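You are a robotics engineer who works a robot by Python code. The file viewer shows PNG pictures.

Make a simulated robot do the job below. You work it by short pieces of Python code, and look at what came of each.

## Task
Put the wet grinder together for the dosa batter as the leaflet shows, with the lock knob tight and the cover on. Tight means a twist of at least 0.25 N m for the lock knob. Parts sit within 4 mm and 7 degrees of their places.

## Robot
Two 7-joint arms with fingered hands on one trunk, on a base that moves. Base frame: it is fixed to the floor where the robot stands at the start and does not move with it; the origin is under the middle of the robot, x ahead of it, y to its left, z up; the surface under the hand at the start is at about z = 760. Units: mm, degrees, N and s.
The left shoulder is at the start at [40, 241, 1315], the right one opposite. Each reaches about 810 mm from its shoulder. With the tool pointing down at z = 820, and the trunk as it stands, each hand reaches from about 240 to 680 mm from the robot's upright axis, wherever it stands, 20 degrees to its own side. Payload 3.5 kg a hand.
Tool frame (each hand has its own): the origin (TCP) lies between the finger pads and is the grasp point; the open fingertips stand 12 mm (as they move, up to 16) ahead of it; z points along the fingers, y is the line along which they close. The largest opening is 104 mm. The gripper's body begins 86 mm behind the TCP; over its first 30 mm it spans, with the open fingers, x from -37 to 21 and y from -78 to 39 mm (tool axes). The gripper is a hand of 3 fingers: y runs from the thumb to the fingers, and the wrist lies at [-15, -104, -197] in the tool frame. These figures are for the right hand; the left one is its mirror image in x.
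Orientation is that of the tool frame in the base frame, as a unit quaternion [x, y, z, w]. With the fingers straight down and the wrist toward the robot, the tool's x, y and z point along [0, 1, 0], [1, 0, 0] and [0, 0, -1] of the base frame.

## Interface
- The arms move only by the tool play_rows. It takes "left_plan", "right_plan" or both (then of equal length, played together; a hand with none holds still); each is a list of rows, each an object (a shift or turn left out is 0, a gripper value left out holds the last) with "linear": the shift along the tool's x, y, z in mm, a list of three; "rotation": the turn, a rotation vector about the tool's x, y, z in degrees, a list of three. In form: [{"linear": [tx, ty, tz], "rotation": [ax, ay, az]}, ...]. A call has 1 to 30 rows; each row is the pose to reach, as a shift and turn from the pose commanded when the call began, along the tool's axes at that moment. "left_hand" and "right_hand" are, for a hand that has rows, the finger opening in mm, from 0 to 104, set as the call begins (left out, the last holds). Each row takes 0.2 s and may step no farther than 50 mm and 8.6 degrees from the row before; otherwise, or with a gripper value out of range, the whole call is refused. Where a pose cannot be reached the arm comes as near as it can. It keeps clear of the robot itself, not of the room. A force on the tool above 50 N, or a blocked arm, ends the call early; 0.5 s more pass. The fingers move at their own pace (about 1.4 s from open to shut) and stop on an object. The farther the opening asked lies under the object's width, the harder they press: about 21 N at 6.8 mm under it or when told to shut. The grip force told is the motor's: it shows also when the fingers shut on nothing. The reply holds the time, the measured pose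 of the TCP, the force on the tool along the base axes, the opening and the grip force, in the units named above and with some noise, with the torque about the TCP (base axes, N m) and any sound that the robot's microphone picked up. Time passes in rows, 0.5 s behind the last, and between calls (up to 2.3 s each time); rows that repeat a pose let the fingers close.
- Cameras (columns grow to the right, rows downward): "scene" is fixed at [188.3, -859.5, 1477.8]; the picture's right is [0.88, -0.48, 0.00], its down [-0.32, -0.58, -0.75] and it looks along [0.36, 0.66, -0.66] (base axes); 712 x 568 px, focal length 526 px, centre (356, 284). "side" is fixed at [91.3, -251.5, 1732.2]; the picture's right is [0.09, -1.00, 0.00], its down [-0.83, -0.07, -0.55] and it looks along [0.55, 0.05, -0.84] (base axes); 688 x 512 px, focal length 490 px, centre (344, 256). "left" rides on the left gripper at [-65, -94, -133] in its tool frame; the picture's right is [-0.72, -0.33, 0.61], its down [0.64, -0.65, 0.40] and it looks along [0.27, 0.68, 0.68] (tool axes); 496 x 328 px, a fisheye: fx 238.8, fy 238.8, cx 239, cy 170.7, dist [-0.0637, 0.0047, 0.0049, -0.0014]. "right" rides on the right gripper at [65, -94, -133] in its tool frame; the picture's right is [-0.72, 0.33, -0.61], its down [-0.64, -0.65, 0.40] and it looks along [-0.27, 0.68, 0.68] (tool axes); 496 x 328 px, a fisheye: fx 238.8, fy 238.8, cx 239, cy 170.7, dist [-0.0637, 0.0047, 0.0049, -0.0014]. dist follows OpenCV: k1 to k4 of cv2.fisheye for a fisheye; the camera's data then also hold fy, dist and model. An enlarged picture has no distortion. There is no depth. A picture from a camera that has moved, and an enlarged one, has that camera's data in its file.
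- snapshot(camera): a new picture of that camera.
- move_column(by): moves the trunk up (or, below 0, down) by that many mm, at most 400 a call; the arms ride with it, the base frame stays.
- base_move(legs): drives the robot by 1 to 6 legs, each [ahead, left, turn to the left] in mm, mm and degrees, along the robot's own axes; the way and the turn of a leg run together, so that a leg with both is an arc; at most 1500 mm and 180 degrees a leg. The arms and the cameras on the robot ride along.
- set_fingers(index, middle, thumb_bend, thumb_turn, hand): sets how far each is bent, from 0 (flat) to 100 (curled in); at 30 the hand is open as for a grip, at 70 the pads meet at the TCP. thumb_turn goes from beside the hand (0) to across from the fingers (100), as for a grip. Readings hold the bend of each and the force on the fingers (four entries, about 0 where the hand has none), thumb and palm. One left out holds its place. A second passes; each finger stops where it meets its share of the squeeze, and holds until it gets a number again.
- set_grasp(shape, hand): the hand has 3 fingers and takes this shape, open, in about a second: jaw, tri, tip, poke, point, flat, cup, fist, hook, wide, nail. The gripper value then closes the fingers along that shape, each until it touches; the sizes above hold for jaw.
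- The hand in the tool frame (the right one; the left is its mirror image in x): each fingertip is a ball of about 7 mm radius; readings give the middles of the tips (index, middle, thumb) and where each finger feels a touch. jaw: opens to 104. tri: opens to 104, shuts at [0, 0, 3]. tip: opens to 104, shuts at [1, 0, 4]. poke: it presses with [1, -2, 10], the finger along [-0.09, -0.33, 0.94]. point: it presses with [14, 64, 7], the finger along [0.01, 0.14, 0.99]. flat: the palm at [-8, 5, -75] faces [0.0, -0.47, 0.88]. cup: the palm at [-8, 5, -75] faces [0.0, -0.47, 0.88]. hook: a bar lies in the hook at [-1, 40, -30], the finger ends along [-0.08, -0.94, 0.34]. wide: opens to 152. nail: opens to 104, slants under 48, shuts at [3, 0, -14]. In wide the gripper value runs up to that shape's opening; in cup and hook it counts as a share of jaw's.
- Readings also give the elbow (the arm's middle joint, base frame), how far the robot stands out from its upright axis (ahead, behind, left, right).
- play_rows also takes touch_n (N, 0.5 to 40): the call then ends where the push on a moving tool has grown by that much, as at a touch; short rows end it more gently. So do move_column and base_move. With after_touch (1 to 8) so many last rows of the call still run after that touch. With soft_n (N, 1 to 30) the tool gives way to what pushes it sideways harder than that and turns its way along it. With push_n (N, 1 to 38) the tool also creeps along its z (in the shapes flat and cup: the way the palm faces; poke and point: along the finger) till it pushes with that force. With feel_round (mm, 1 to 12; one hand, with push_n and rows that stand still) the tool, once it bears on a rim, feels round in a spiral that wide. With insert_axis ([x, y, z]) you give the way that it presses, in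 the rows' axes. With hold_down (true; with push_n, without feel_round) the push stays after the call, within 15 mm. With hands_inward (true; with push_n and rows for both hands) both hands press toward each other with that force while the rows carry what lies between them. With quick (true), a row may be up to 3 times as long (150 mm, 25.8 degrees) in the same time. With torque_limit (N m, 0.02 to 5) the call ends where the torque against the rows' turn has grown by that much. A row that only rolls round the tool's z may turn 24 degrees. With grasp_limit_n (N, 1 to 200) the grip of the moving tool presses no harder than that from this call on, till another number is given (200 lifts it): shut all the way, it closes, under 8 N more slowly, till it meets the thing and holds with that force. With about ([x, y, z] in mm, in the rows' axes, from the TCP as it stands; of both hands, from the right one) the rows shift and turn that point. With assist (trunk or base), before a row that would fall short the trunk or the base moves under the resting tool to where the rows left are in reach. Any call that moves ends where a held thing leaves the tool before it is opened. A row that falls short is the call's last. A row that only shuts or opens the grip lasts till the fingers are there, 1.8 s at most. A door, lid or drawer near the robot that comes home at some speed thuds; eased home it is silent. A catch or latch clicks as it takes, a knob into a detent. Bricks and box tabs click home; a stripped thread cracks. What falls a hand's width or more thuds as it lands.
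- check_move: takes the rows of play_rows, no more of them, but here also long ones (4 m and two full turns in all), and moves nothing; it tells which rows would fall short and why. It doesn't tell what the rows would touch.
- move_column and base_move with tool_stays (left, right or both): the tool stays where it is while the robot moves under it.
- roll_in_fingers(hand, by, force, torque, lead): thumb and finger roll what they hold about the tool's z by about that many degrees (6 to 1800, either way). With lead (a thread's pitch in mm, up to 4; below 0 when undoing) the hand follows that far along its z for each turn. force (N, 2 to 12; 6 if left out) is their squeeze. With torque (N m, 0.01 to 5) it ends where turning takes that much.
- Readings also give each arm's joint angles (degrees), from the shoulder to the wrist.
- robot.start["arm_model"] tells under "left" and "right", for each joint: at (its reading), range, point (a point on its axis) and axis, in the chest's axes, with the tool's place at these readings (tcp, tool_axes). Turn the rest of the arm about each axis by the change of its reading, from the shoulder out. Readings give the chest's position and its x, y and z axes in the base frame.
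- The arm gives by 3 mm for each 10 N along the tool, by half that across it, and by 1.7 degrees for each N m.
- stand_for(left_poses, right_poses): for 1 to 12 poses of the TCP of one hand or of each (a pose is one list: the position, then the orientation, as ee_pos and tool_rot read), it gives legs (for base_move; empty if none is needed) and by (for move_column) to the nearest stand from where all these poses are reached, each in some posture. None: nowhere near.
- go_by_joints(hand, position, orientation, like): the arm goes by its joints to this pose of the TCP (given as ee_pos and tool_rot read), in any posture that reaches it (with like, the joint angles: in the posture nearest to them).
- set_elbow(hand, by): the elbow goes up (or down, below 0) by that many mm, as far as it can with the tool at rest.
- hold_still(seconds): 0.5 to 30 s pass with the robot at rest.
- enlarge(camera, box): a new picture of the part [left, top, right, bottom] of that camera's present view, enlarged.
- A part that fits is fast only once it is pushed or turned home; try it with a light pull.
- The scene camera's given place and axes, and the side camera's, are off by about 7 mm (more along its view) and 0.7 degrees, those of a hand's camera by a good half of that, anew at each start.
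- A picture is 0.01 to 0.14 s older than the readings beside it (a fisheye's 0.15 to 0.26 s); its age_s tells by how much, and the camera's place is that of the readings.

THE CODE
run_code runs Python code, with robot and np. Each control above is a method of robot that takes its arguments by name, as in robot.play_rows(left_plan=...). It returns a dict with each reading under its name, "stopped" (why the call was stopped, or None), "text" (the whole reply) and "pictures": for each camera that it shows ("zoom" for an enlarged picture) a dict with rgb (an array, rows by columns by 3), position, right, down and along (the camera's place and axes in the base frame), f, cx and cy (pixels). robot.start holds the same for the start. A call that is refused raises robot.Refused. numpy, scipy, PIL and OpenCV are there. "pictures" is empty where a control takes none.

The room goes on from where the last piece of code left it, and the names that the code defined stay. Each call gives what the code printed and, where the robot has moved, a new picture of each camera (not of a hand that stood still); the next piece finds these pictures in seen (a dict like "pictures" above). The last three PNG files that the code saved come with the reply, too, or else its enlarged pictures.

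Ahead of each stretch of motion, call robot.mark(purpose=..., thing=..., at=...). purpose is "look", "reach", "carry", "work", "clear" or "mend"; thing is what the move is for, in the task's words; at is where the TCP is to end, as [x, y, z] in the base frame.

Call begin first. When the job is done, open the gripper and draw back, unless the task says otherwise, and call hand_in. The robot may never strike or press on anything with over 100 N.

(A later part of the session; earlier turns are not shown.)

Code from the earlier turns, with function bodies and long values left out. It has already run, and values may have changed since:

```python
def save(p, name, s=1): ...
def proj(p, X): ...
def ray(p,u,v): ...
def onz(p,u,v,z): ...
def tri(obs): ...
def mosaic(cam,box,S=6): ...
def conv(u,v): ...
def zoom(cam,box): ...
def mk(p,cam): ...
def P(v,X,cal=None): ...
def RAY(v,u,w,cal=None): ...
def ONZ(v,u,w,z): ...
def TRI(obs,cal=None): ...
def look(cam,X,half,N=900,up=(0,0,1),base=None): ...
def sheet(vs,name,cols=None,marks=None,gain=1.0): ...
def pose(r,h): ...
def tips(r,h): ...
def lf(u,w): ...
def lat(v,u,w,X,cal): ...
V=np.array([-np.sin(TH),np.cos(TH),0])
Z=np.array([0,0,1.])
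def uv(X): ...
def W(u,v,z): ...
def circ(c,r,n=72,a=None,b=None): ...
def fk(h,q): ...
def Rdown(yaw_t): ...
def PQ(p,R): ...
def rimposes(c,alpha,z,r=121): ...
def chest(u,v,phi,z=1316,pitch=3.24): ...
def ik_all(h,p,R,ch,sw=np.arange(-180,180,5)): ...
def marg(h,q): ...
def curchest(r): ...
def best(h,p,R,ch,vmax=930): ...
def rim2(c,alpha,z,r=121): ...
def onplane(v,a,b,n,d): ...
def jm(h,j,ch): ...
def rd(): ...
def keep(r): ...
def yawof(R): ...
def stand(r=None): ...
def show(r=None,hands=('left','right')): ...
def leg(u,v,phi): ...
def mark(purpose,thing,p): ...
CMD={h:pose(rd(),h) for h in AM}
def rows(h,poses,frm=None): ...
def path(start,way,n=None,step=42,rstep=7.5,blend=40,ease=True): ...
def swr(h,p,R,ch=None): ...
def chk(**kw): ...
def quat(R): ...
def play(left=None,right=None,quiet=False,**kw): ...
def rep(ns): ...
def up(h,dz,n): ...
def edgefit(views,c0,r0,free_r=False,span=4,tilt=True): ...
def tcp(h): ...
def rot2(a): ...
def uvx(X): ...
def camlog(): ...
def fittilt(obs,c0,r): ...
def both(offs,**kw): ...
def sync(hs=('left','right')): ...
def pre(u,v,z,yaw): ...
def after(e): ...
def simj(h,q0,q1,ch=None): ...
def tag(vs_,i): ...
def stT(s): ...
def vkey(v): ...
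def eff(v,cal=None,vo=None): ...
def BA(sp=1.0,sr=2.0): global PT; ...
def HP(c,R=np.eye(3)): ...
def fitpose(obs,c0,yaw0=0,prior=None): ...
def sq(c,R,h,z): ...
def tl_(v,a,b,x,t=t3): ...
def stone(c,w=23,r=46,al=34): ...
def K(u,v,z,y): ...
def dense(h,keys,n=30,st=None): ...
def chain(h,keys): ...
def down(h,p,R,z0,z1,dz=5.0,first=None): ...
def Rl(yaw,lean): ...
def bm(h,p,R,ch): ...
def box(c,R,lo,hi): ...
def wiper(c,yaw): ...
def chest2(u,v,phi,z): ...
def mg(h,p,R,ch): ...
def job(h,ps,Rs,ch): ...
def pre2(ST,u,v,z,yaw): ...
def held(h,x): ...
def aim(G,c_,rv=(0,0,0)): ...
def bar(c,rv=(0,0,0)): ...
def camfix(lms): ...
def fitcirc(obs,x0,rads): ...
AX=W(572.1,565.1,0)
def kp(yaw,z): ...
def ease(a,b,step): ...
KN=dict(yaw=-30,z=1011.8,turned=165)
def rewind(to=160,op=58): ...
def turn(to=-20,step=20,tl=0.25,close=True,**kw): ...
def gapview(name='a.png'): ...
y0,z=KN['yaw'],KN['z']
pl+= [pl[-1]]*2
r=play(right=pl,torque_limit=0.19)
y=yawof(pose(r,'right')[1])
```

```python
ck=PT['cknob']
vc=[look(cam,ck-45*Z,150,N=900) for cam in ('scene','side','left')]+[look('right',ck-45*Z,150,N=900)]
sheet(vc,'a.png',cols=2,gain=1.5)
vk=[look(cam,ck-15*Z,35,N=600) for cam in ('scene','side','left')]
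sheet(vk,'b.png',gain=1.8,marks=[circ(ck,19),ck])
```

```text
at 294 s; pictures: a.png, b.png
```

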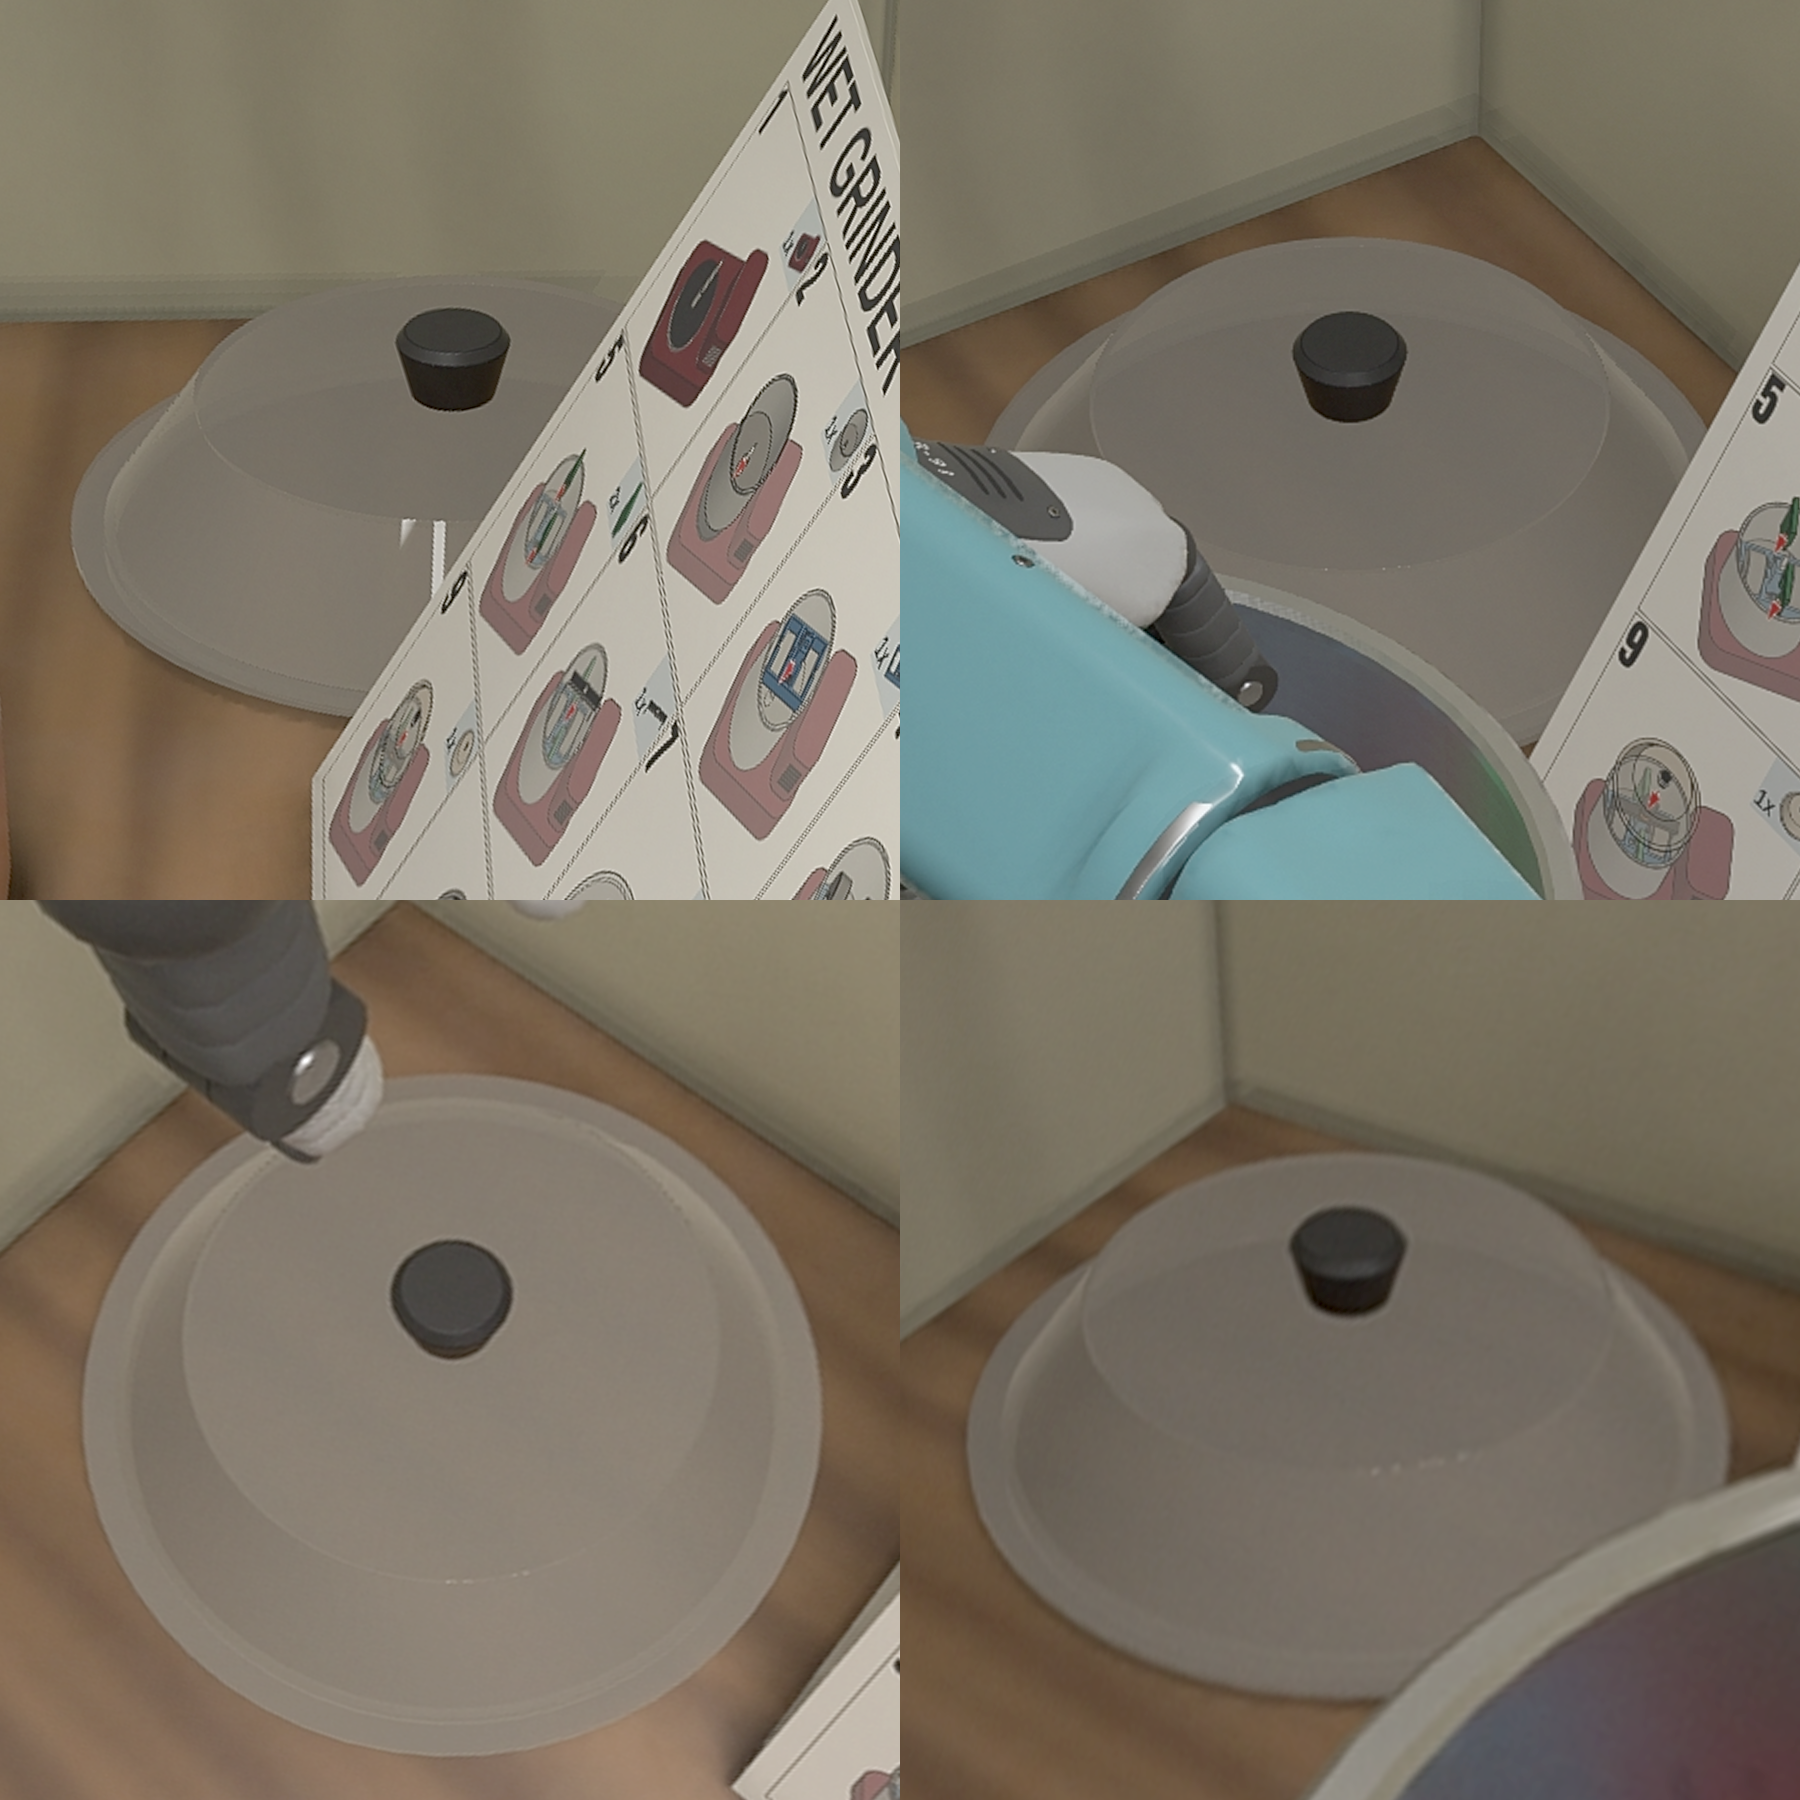

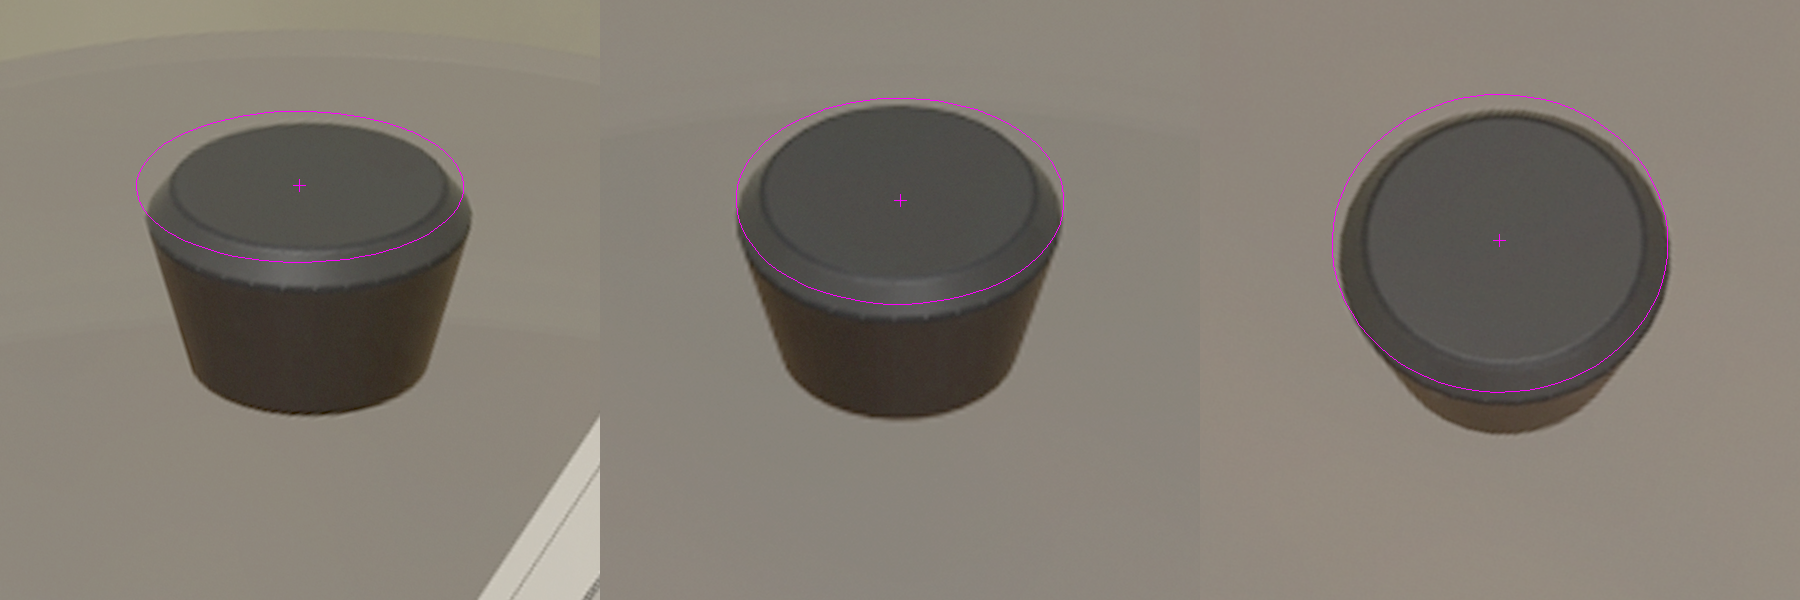

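```python
ck,e=TRI([(vk[0],309,186),(vk[1],300,192),(vk[2],305,240)]); print(uv(ck),e.round(1))
S,D,L,_=vc
for z in (763,770,775):
    pts=[ONZ(S,72,528,z),ONZ(S,160,657,z),ONZ(S,300,710,z),ONZ(D,120,388,z),ONZ(D,780,386,z),ONZ(L,83,505,z),ONZ(L,822,505,z),ONZ(L,452,856,z),ONZ(L,452,174,z)]
    print(z,[round(float(np.hypot(*(q-ck)[:2])),1) for q in pts])
def mgl(p,R,ch,vmax=935):
    o=ik_all('left',p,R,ch,np.arange(-10,130,10))
    if len(o): o=o[(o[:,2]<85)&(o[:,6]<0)&(o[:,8:]@V<vmax)]
    if not len(o): return -1
    q=o[:,1:8]; return int(np.minimum(marg('left',q),q[:,3]-25).max())
ys=list(range(-120,61,15)); print(ys)
cu=uvx(ck)
for st_ in [(199,461,-0.3,1315),(199,461,-0.3,1265),(199,461,-0.3,1240),(199,461,-0.3,1215),(200,500,0,1315),(200,540,-10,1315),(200,540,5,1315)]:
    ch=chest2(*st_); print(st_)
    for nm,q in dict(pick=(cu[0],cu[1],827.5),mid=(720,770,1080),hov=(572,565,1105),pl=(572,565,1042)).items(): print('   ',nm.ljust(5),[mgl(W(*q),Rdown(y),ch) for y in ys])
```

```text
[842.3 859.7 837.9] [0.5 0.7 0.5]
763 [127.9, 124.6, 123.5, 134.4, 134.2, 129.1, 130.1, 127.6, 132.7]
770 [127.2, 131.7, 133.4, 129.6, 129.3, 127.3, 128.3, 128.7, 127.7]
775 [127.5, 137.1, 140.6, 126.4, 126.0, 126.1, 127.1, 129.5, 124.0]
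[-120, -105, -90, -75, -60, -45, -30, -15, 0, 15, 30, 45, 60]
(199, 461, -0.3, 1315)
    pick  [-1, -1, -1, -1, -1, -1, -1, -1, -1, -1, -1, -1, -1]
    mid   [14, 26, 36, 42, 37, 34, 35, 33, 33, 24, 34, 27, 26]
    hov   [39, 32, 25, 19, 13, 8, 4, 3, 4, 7, 12, 18, 9]
    pl    [40, 34, 27, 21, 15, 10, 7, 6, 7, 10, 14, 14, 7]
(199, 461, -0.3, 1265)
    pick  [-1, -1, -1, -1, -1, -1, -1, -1, 12, 18, 18, 13, -5]
    mid   [17, 26, 34, 27, 26, 30, 30, 27, 21, 18, 21, 25, 22]
    hov   [36, 30, 23, 17, 11, 6, 3, 2, 3, 6, 11, 14, 10]
    pl    [36, 29, 23, 16, 10, 6, 2, 1, 2, 5, 10, 16, 6]
(199, 461, -0.3, 1240)
    pick  [-1, -1, -1, -1, -1, -1, -1, 11, 23, 27, 28, 23, 13]
    mid   [16, 24, 32, 25, 24, 28, 28, 24, 18, 16, 20, 25, 21]
    hov   [35, 29, 23, 16, 11, 6, 3, 2, 3, 6, 11, 11, 7]
    pl    [34, 28, 21, 15, 9, 4, 1, 0, 1, 4, 9, 15, 7]
(199, 461, -0.3, 1215)
    pick  [-1, -1, -1, -1, -1, -1, 4, 22, 31, 35, 35, 31, 23]
    mid   [15, 22, 31, 24, 23, 18, 18, 22, 15, 13, 19, 24, 19]
    hov   [33, 29, 23, 17, 11, 6, 3, 2, 4, 7, 11, 9, 4]
    pl    [33, 27, 20, 14, 8, 3, 0, -1, 0, 4, 8, 13, 8]
(200, 500, 0, 1315)
    pick  [-1, -1, -1, -1, -1, -1, -1, -1, -1, -1, -1, -1, -1]
    mid   [20, 29, 24, 25, 24, 27, 28, 25, 25, 16, 14, 29, 23]
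    hov   [41, 34, 27, 20, 14, 10, 8, 7, 9, 13, 18, 17, 9]
    pl    [42, 35, 29, 22, 16, 12, 10, 9, 11, 15, 20, 14, 7]
(200, 540, -10, 1315)
    pick  [-1, -1, -1, -1, -1, -1, 0, 17, 25, 28, 26, 20, 7]
    mid   [12, 5, 6, 12, 16, 18, 18, 15, 14, 6, 5, 12, 19]
    hov   [32, 25, 19, 13, 8, 4, 3, 3, 6, 11, 16, 10, 1]
    pl    [34, 27, 21, 15, 10, 7, 5, 6, 8, 13, 15, 8, 0]
(200, 540, 5, 1315)
    pick  [-1, -1, -1, -1, -1, -1, -1, -1, -1, -1, -1, -1, -1]
    mid   [9, 25, 20, 21, 20, 23, 23, 25, 20, 16, 22, 29, 25]
    hov   [44, 42, 35, 28, 22, 18, 16, 16, 19, 23, 22, 17, 13]
    pl    [44, 44, 36, 30, 24, 20, 18, 18, 21, 24, 19, 16, 11]
at 294 s; pictures: none, as the robot has not moved
```

```python
def info(p,R,ch):
    o=ik_all('left',p,R,ch,np.arange(-10,121,10))
    if len(o): o=o[(o[:,2]<88)&(o[:,6]<0)]
    if not len(o): return -1,0
    q=o[:,1:8]; m=np.minimum(marg('left',q),q[:,3]-25); return int(m.max()),int((o[:,8:]@V).max())
res=[]
for z in (1315,1265,1215):
  for v_ in (340,380,420,460,500):
    for ph in (-35,-25,-15,-5):
        ch=chest2(200,v_,ph,z)
        pk=max((info(W(cu[0],cu[1],827.5),Rdown(y),ch)[0],y) for y in (0,15,30))
        if pk[0]<8: continue
        best=None
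        for y in (-75,-60,-45,-30,-15,0,15,30):
            a=[info(W(572,565,zz),Rdown(y),ch) for zz in (1100,1040)]+[info(W(700,740,1090),Rdown((y+pk[1])/2),ch)]
            m=min(x_[0] for x_ in a)
            if best is None or m>best[0]+2 : best=(m,y,max(x_[1] for x_ in a))
        res.append((min(pk[0],best[0]),z,v_,ph,pk,best))
for r_ in sorted(res,reverse=True)[:30]: print(r_)
```

```text
(13, 1265, 500, -5, (33, 30), (13, -75, 999))
(12, 1315, 500, -5, (12, 15), (15, -75, 997))
(12, 1265, 380, -5, (13, 30), (12, -75, 906))
(12, 1215, 340, -5, (21, 30), (12, -75, 870))
(11, 1265, 460, -5, (28, 30), (11, -75, 972))
(11, 1265, 420, -5, (22, 30), (11, -75, 940))
(10, 1215, 500, -5, (46, 30), (10, -75, 999))
(10, 1215, 380, -5, (31, 30), (10, -75, 906))
(9, 1215, 460, -5, (42, 30), (9, -75, 972))
(9, 1215, 420, -5, (38, 30), (9, -75, 941))
(8, 1265, 340, -15, (19, 30), (8, -75, 856))
(6, 1315, 500, -15, (31, 30), (6, -75, 1000))
(6, 1315, 380, -15, (8, 30), (6, -75, 897))
(6, 1215, 340, -15, (34, 30), (6, -75, 854))
(5, 1315, 460, -15, (27, 30), (5, -75, 967))
(5, 1315, 420, -15, (20, 30), (5, -75, 933))
(5, 1265, 380, -15, (30, 30), (5, -75, 893))
(4, 1315, 340, -25, (9, 30), (4, -75, 833))
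(3, 1265, 500, -15, (46, 30), (3, -75, 999))
(3, 1265, 420, -15, (37, 30), (3, -75, 935))
(3, 1265, 340, -25, (29, 30), (3, -75, 834))
(3, 1215, 380, -15, (43, 30), (3, -75, 895))
(2, 1315, 340, -35, (16, 30), (2, -75, 803))
(2, 1265, 460, -15, (42, 30), (2, -75, 969))
(2, 1215, 340, -25, (41, 30), (2, -75, 830))
(1, 1265, 340, -35, (32, 30), (1, -75, 797))
(1, 1215, 500, -15, (57, 15), (1, -75, 995))
(1, 1215, 420, -15, (49, 30), (1, -75, 932))
(1, 1215, 340, -35, (42, 30), (1, -75, 793))
(0, 1315, 380, -25, (23, 30), (0, -75, 871))
at 294 s; pictures: none, as the robot has not moved
```

```python
res=[]
for u_ in (185,200):
  for v_ in (360,390,420,450):
    for ph in (-26,-22,-18,-14):
        ch=chest2(u_,v_,ph,1315)
        pk={y:info(W(cu[0],cu[1],827.5),Rdown(y),ch)[0] for y in (0,15,30)}
        if max(pk.values())<12: continue
        out={}
        for y in (-90,-105,-120):
            a=[info(W(572,565,zz),Rdown(y),ch) for zz in (1100,1040)]+[info(W(720,760,1090),Rdown((y+15)/2),ch),info(W(640,660,1100),Rdown(y*.8),ch)]
            out[y]=([x_[0] for x_ in a],max(x_[1] for x_ in a))
        print(u_,v_,ph,pk,out)
```

```text
185 390 -26 {0: 0, 15: 14, 30: 19} {-90: ([8, 10, 31, 24], 878), -105: ([13, 15, 30, 25], 881), -120: ([18, 20, 32, 26], 881)}
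185 390 -22 {0: -1, 15: 9, 30: 14} {-90: ([10, 12, 39, 26], 891), -105: ([16, 18, 37, 31], 890), -120: ([21, 23, 35, 28], 887)}
185 420 -26 {0: 15, 15: 24, 30: 27} {-90: ([6, 8, 31, 21], 913), -105: ([12, 14, 33, 26], 912), -120: ([17, 19, 35, 30], 910)}
185 420 -22 {0: 10, 15: 19, 30: 22} {-90: ([9, 11, 37, 23], 920), -105: ([15, 17, 38, 28], 918), -120: ([20, 22, 36, 33], 916)}
185 420 -18 {0: 1, 15: 13, 30: 16} {-90: ([12, 14, 39, 25], 924), -105: ([18, 20, 43, 31], 922), -120: ([23, 25, 44, 36], 919)}
185 450 -26 {0: 24, 15: 30, 30: 32} {-90: ([5, 8, 31, 18], 941), -105: ([11, 13, 35, 23], 940), -120: ([16, 18, 37, 28], 938)}
185 450 -22 {0: 20, 15: 26, 30: 28} {-90: ([8, 10, 33, 20], 947), -105: ([14, 16, 37, 25], 945), -120: ([20, 22, 39, 30], 943)}
185 450 -18 {0: 14, 15: 21, 30: 22} {-90: ([11, 14, 36, 23], 950), -105: ([18, 20, 39, 28], 949), -120: ([23, 25, 43, 33], 946)}
185 450 -14 {0: 4, 15: 14, 30: 15} {-90: ([15, 17, 38, 26], 955), -105: ([21, 23, 42, 32], 953), -120: ([27, 29, 46, 37], 949)}
200 360 -26 {0: -1, 15: 11, 30: 18} {-90: ([7, 9, 30, 24], 850), -105: ([12, 14, 27, 22], 850), -120: ([16, 18, 27, 18], 848)}
200 360 -22 {0: -1, 15: 6, 30: 13} {-90: ([9, 11, 33, 27], 865), -105: ([14, 16, 35, 23], 863), -120: ([19, 21, 33, 25], 862)}
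200 390 -26 {0: 12, 15: 22, 30: 26} {-90: ([5, 7, 30, 21], 880), -105: ([10, 12, 28, 25], 878), -120: ([14, 16, 29, 22], 880)}
200 390 -22 {0: 7, 15: 18, 30: 22} {-90: ([7, 9, 35, 23], 894), -105: ([12, 15, 37, 28], 893), -120: ([17, 19, 34, 28], 891)}
200 390 -18 {0: -1, 15: 13, 30: 17} {-90: ([10, 12, 39, 25], 899), -105: ([15, 17, 38, 30], 898), -120: ([20, 22, 42, 35], 895)}
200 420 -26 {0: 23, 15: 30, 30: 33} {-90: ([3, 5, 31, 18], 907), -105: ([8, 11, 29, 22], 911), -120: ([13, 15, 31, 27], 913)}
200 420 -22 {0: 19, 15: 26, 30: 29} {-90: ([6, 8, 34, 20], 922), -105: ([11, 13, 37, 25], 921), -120: ([16, 18, 36, 29], 919)}
200 420 -18 {0: 13, 15: 21, 30: 24} {-90: ([9, 11, 36, 22], 927), -105: ([14, 16, 39, 27], 926), -120: ([20, 22, 43, 32], 923)}
200 420 -14 {0: 5, 15: 15, 30: 18} {-90: ([12, 14, 38, 25], 930), -105: ([18, 20, 42, 30], 928), -120: ([23, 25, 46, 35], 926)}
200 450 -26 {0: 30, 15: 36, 30: 38} {-90: ([2, 4, 28, 15], 944), -105: ([8, 10, 31, 20], 943), -120: ([13, 15, 34, 24], 941)}
200 450 -22 {0: 27, 15: 32, 30: 34} {-90: ([5, 7, 30, 17], 950), -105: ([11, 13, 33, 22], 949), -120: ([16, 18, 37, 27], 947)}
200 450 -18 {0: 22, 15: 28, 30: 29} {-90: ([8, 10, 32, 20], 954), -105: ([14, 16, 36, 25], 953), -120: ([20, 22, 39, 30], 951)}
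200 450 -14 {0: 15, 15: 22, 30: 24} {-90: ([12, 14, 35, 23], 957), -105: ([18, 20, 38, 28], 955), -120: ([24, 26, 42, 33], 955)}
at 294 s; pictures: none, as the robot has not moved
```

```python
p0,R0=CMD['right']
end=(W(700,290,1085),Rdown(0))
pl=[(p0,R0),(p0,R0),(p0+8*Z,R0)]+path((p0+8*Z,R0),[(p0+W(5,-10,68),R0),end],blend=50,step=44)
print([uv(a).round().tolist() for a,b in pl]); chk(right=pl)
mark('clear','lock knob',end[0])
r=play(right=pl,right_hand=60)
vs=[look(cam,W(572,565,970),130,N=900) for cam in ('scene','side')]
sheet(vs,'a.png',gain=1.4)
v=gapview('b.png')
```

```text
[[572.0, 567.0, 1006.0], [572.0, 567.0, 1006.0], [572.0, 567.0, 1014.0], [574.0, 563.0, 1035.0], [584.0, 542.0, 1067.0], [600.0, 508.0, 1076.0], [616.0, 472.0, 1078.0], [632.0, 437.0, 1079.0], [649.0, 401.0, 1080.0], [665.0, 365.0, 1082.0], [682.0, 329.0, 1083.0], [694.0, 302.0, 1084.0], [700.0, 290.0, 1085.0]]
every row is in reach
t 297.9 stopped: None | stand [199.1 461.2  -0.3] chest z 1314.8 pitch 3.3 chest uv [221.5 461.3]
  right [ 694.2  286.8 1083. ] yaw -0.7 zaxis [0.3 0.4] F [ 0.1  0.4 -0.1] T [0.01, 0.0, -0.01] w 59.8 g 0.1 q [78, 46, -78, 116, 46, -82, 71] elb [ 463.   24. 1258.]
  >> right joints allow a turn about the tool's z of: [120.0, -210.0]
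at 298 s; pictures: scene, right, side, a.png, b.png
```

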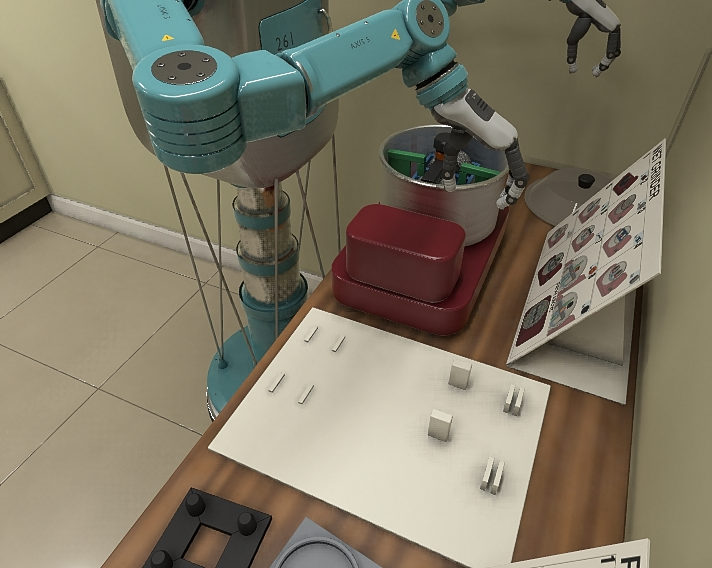

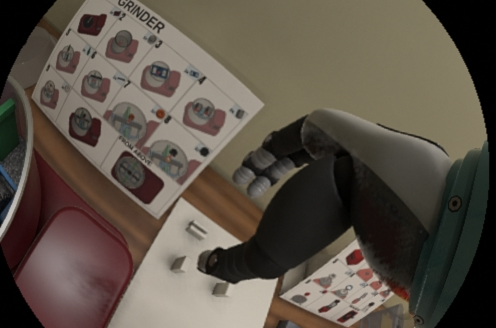

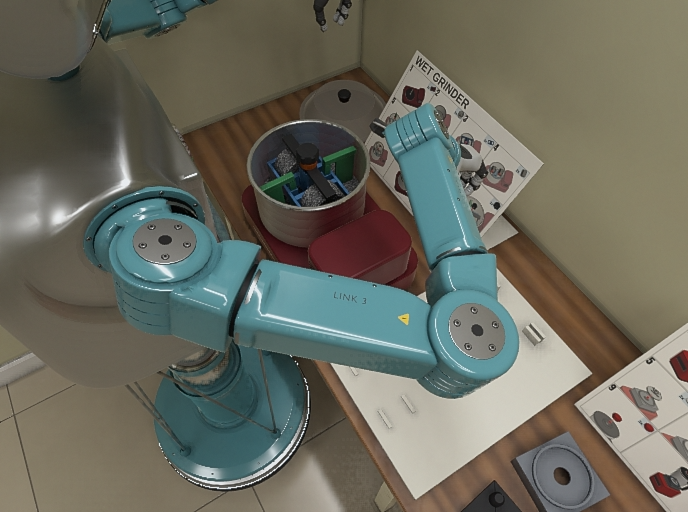

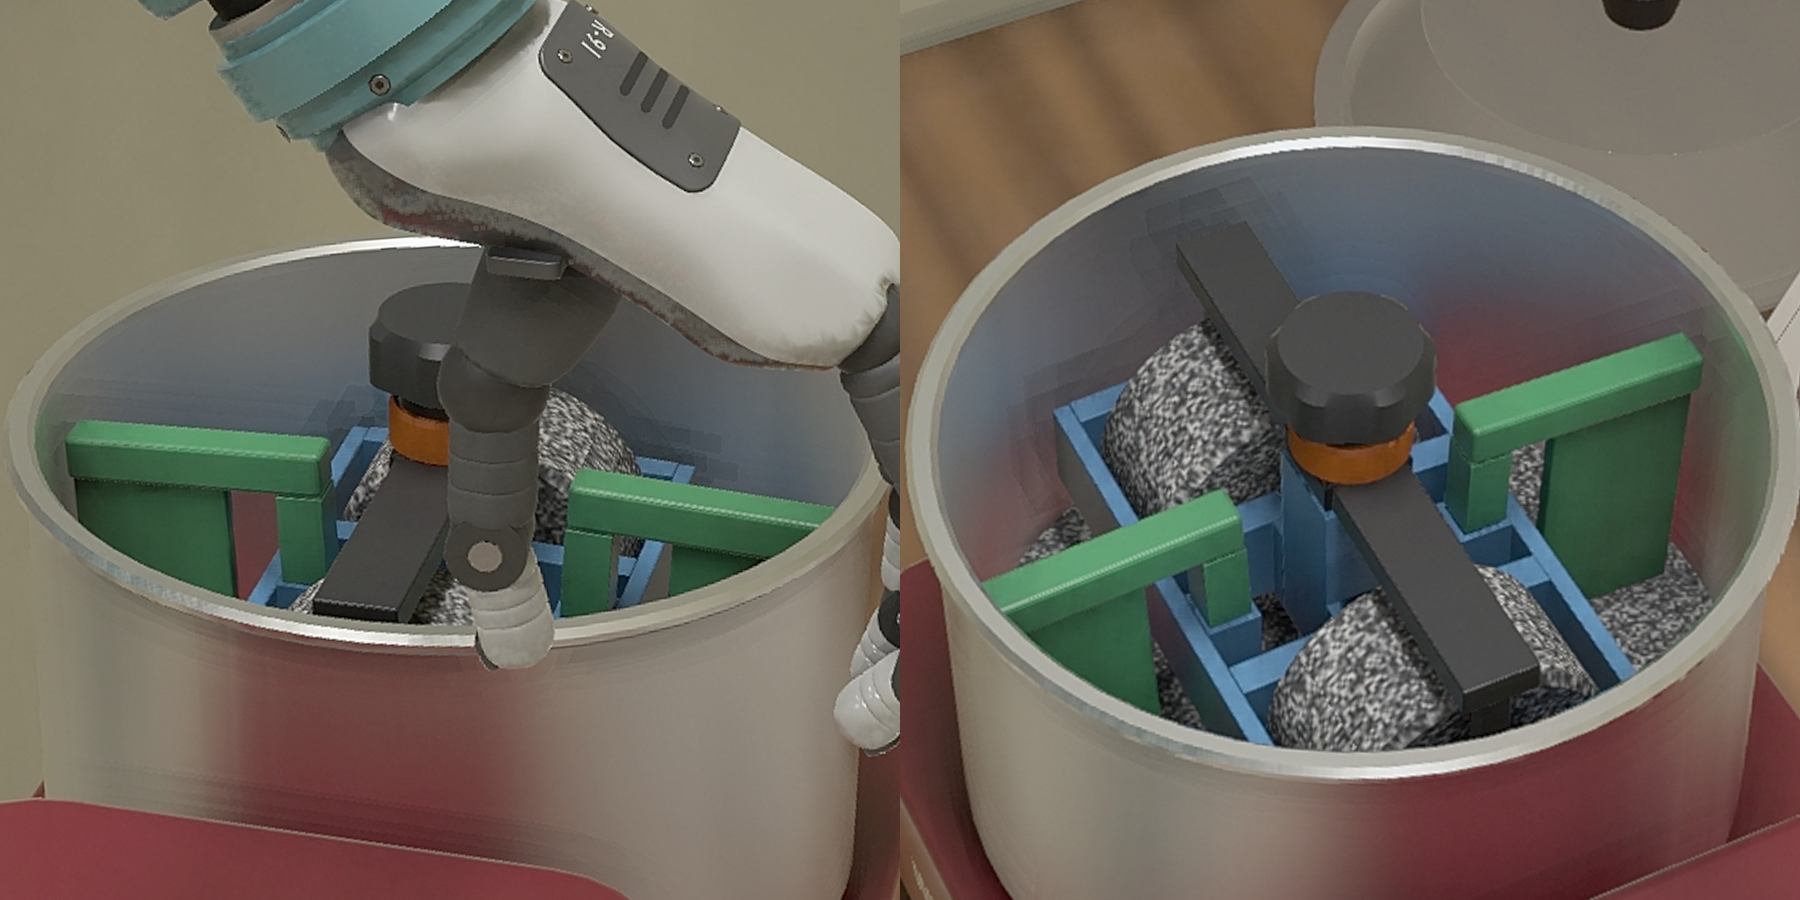

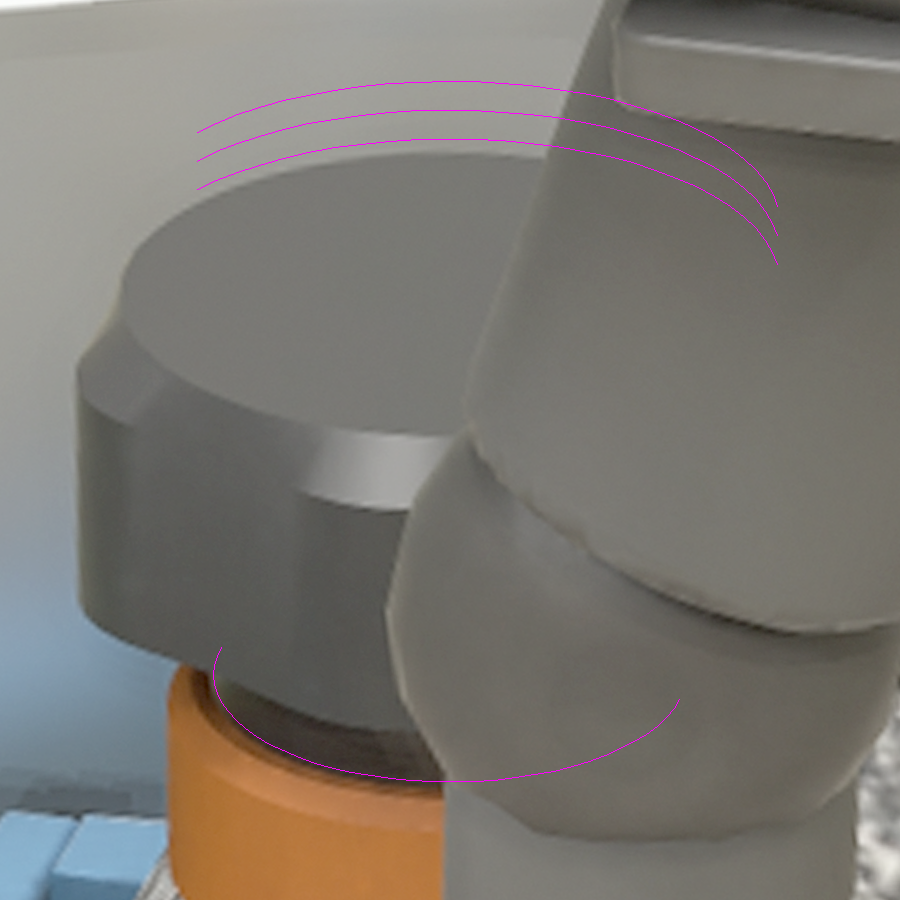

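```python
ST6=(196,412,-19)
mark('reach','cover',W(cu[0],cu[1],827.5))
print(leg(*ST6))
show(keep(robot.base_move(legs=[leg(*ST6)],tool_stays='left')))
sync()
print({h:(uv(CMD[h][0]),round(yawof(CMD[h][1]),1)) for h in CMD})
```

```text
[5.206725965049589, -49.27609773659759, -18.699999999999996]
t 300.5 stopped: None | stand [198.8 424.  -14.1] chest z 1315.2 pitch 3.2 chest uv [218.7 416.8]
  left [ 773.6  807.8 1094.9] yaw 10.1 zaxis [-0.4 -0.3] F [ 1.5  0.8 -0.6] T [-0.0, 0.03, -0.03] w 27.1 g 0.0 q [19, 75, -8, 104, 54, -73, 41] elb [ 417.  916. 1243.]
  right [ 638.9  137.4 1082.2] yaw -14.7 zaxis [0.5 0.4] F [-0.8 -0.   0.9] T [-0.01, -0.0, 0.02] w 59.8 g 0.0 q [78, 46, -78, 116, 46, -82, 71] elb [ 349.  -64. 1260.]
  >> cut short: leg 1
{'left': (array([ 772.8,  807.1, 1094. ]), 10.0), 'right': (array([ 637.4,  137. , 1082.9]), -14.6)}
at 301 s; pictures: scene, right, side
```

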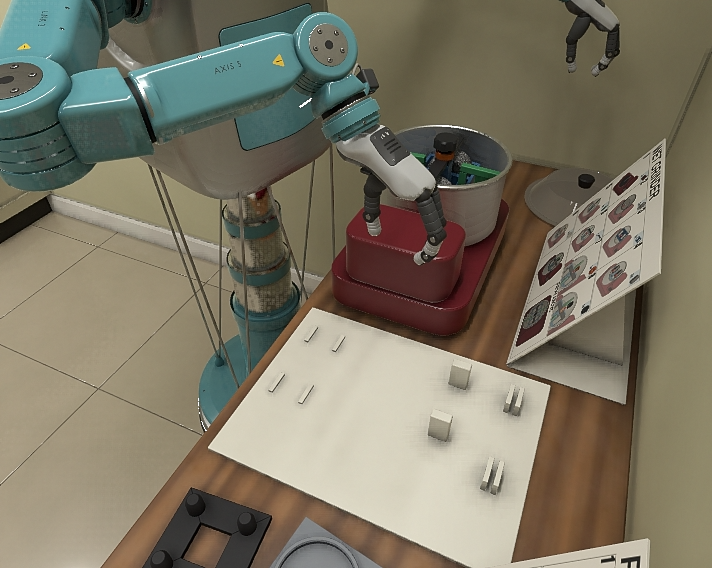

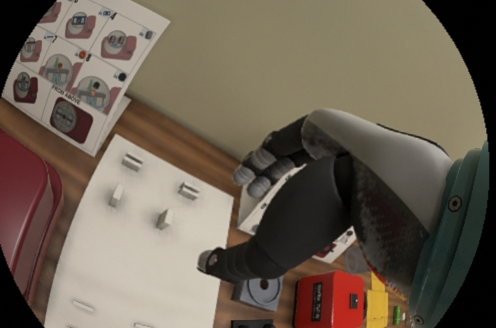

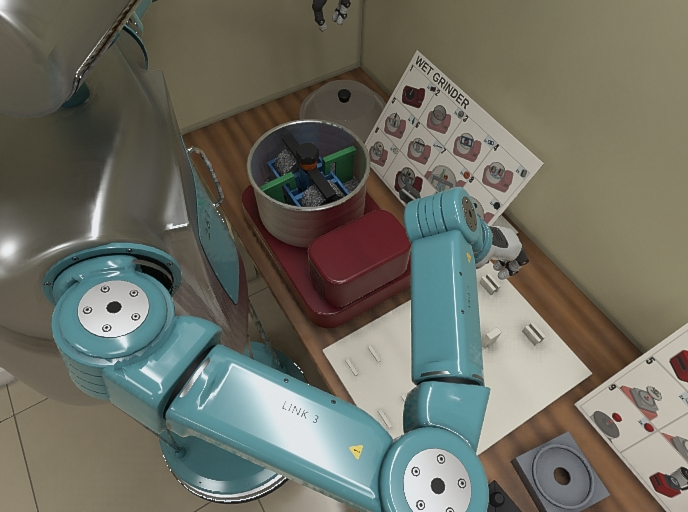

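```python
print([l for l in rd()['text'].split('\n') if not l.startswith(('left_','right_'))])
ch=curchest(rd())
YC=22; Rc_=Rdown(YC)
tc=ck*[1,1,0]-Rc_[:,0]*1.0+Rc_[:,1]*1.5
reach=path(CMD['left'],[(tc+990*Z,Rc_),(tc+865*Z,Rc_)],blend=70,step=44)
dn=[(tc+z*Z,Rc_) for z in (848,834,827.5)]
chk(left=reach+dn)
Re=Rdown(-112); te=AX-Re[:,0]*1.0+Re[:,1]*1.5
wayc=[(tc+W(-3,0,900),Rdown(YC-6)),(W(775,825,1060),Rdown(-25)),(W(690,720,1105),Rdown(-65)),(te+1105*Z,Rdown(-108)),(te+1062*Z,Re)]
carry=path((tc+835*Z,Rc_),wayc,blend=60,step=42,rstep=8.0)
print(len(carry))
for a,b in reach+dn+carry: print(uv(a).round().tolist(),round(yawof(b)),info(a,b,ch))
chk(left=[reach[2],reach[4],dn[-1]]+carry+[(te+1038*Z,Re)])
```

```text
['clock: 300.5', 'trunk travel left (down, up): [-410.0, 345.0]', 'robot x, y, heading: [458.7, 94.0, -67.4]', 'stands out: [563.0, 240.0, 597.0, 502.0]', 'chest position: [464.9, 73.7, 1315.2]', 'chest axes: [[0.3837, -0.9217, -0.0564], [0.9232, 0.3843, 0.0], [0.0217, -0.0521, 0.9984]]', 'cut short: leg 1']
every row is in reach
20
[784.0, 815.0, 1078.0] 12 (44, 919)
[804.0, 830.0, 1049.0] 15 (51, 911)
[822.0, 844.0, 1018.0] 19 (59, 899)
[836.0, 853.0, 983.0] 22 (51, 886)
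[843.0, 858.0, 946.0] 22 (43, 873)
[844.0, 859.0, 907.0] 22 (36, 860)
[844.0, 859.0, 878.0] 22 (31, 847)
[844.0, 859.0, 865.0] 22 (27, 840)
[844.0, 859.0, 848.0] 22 (23, 830)
[844.0, 859.0, 834.0] 22 (18, 819)
[844.0, 859.0, 828.0] 22 (16, 813)
[843.0, 859.0, 857.0] 20 (26, 838)
[837.0, 857.0, 897.0] 16 (37, 864)
[828.0, 852.0, 929.0] 9 (44, 883)
[817.0, 847.0, 958.0] 1 (50, 897)
[805.0, 841.0, 987.0] -7 (55, 908)
[793.0, 834.0, 1016.0] -14 (58, 916)
[778.0, 823.0, 1042.0] -22 (56, 922)
[763.0, 808.0, 1061.0] -30 (53, 926)
[747.0, 790.0, 1074.0] -38 (50, 928)
[731.0, 771.0, 1083.0] -45 (47, 927)
[715.0, 751.0, 1091.0] -53 (44, 927)
[699.0, 731.0, 1098.0] -61 (41, 927)
[681.0, 708.0, 1102.0] -68 (38, 926)
[661.0, 682.0, 1105.0] -76 (34, 926)
[641.0, 656.0, 1105.0] -84 (30, 923)
[621.0, 630.0, 1105.0] -92 (27, 917)
[601.0, 604.0, 1105.0] -99 (24, 910)
[582.0, 579.0, 1098.0] -107 (21, 899)
[571.0, 564.0, 1076.0] -111 (20, 891)
[571.0, 564.0, 1062.0] -112 (21, 889)
every row is in reach
at 301 s; pictures: scene, side
```

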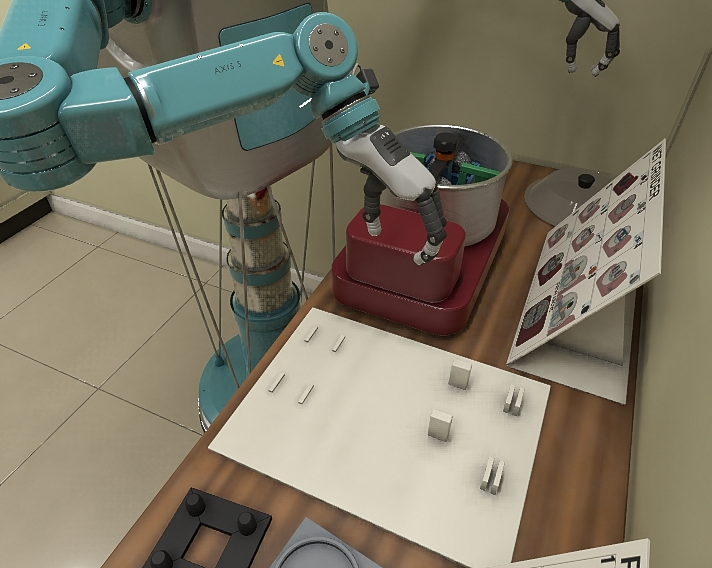

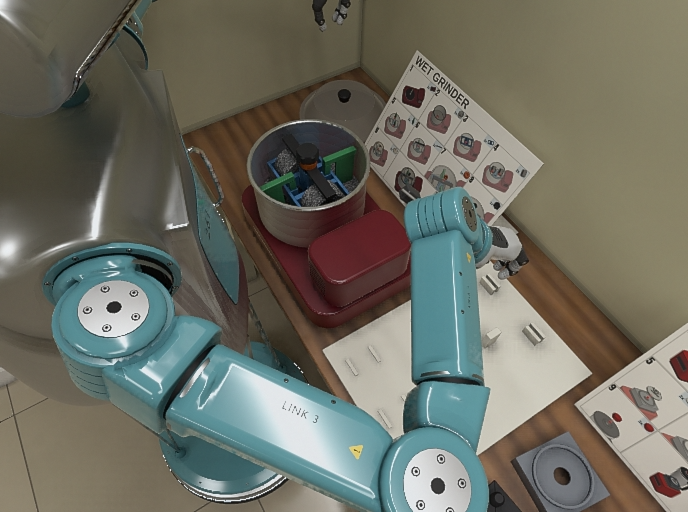

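```python
mark('reach','cover',tc+827.5*Z)
reach=path(CMD['left'],[(tc+990*Z,Rc_),(tc+858*Z,Rc_)],blend=70,step=44)
r=play(left=reach,left_hand=56)
print(uv(tips(rd(),'left')), 'knob in tool',(pose(rd(),'left')[1].T@(ck-tcp('left'))).round(1))
vs=[look(cam,ck,50,N=600) for cam in ('scene','side','left')]
sheet(vs,'a.png',marks=[circ(ck,16)]+[t for t in tips(rd(),'left')],gain=1.4)
```

```text
t 302.5 stopped: None | stand [198.8 423.9 -14.1] chest z 1315.2 pitch 3.3 chest uv [219.1 416.6]
  left [844.7 861.1 859.6] yaw 21.9 zaxis [-0.2  0.1] F [0.3 0.1 0.3] T [-0.01, 0.04, -0.01] w 53.7 g 0.1 q [32, 45, -22, 51, 32, -44, 31] elb [ 474.  813. 1136.]
  >> left joints allow a turn about the tool's z of: [20.0, -50.0]
[[879.8 868.8 854.4]
 [873.  884.7 855.5]
 [810.9 847.5 856.6]] knob in tool [-0.5 -2.6 21.7]
at 302 s; pictures: scene, left, side, a.png
```

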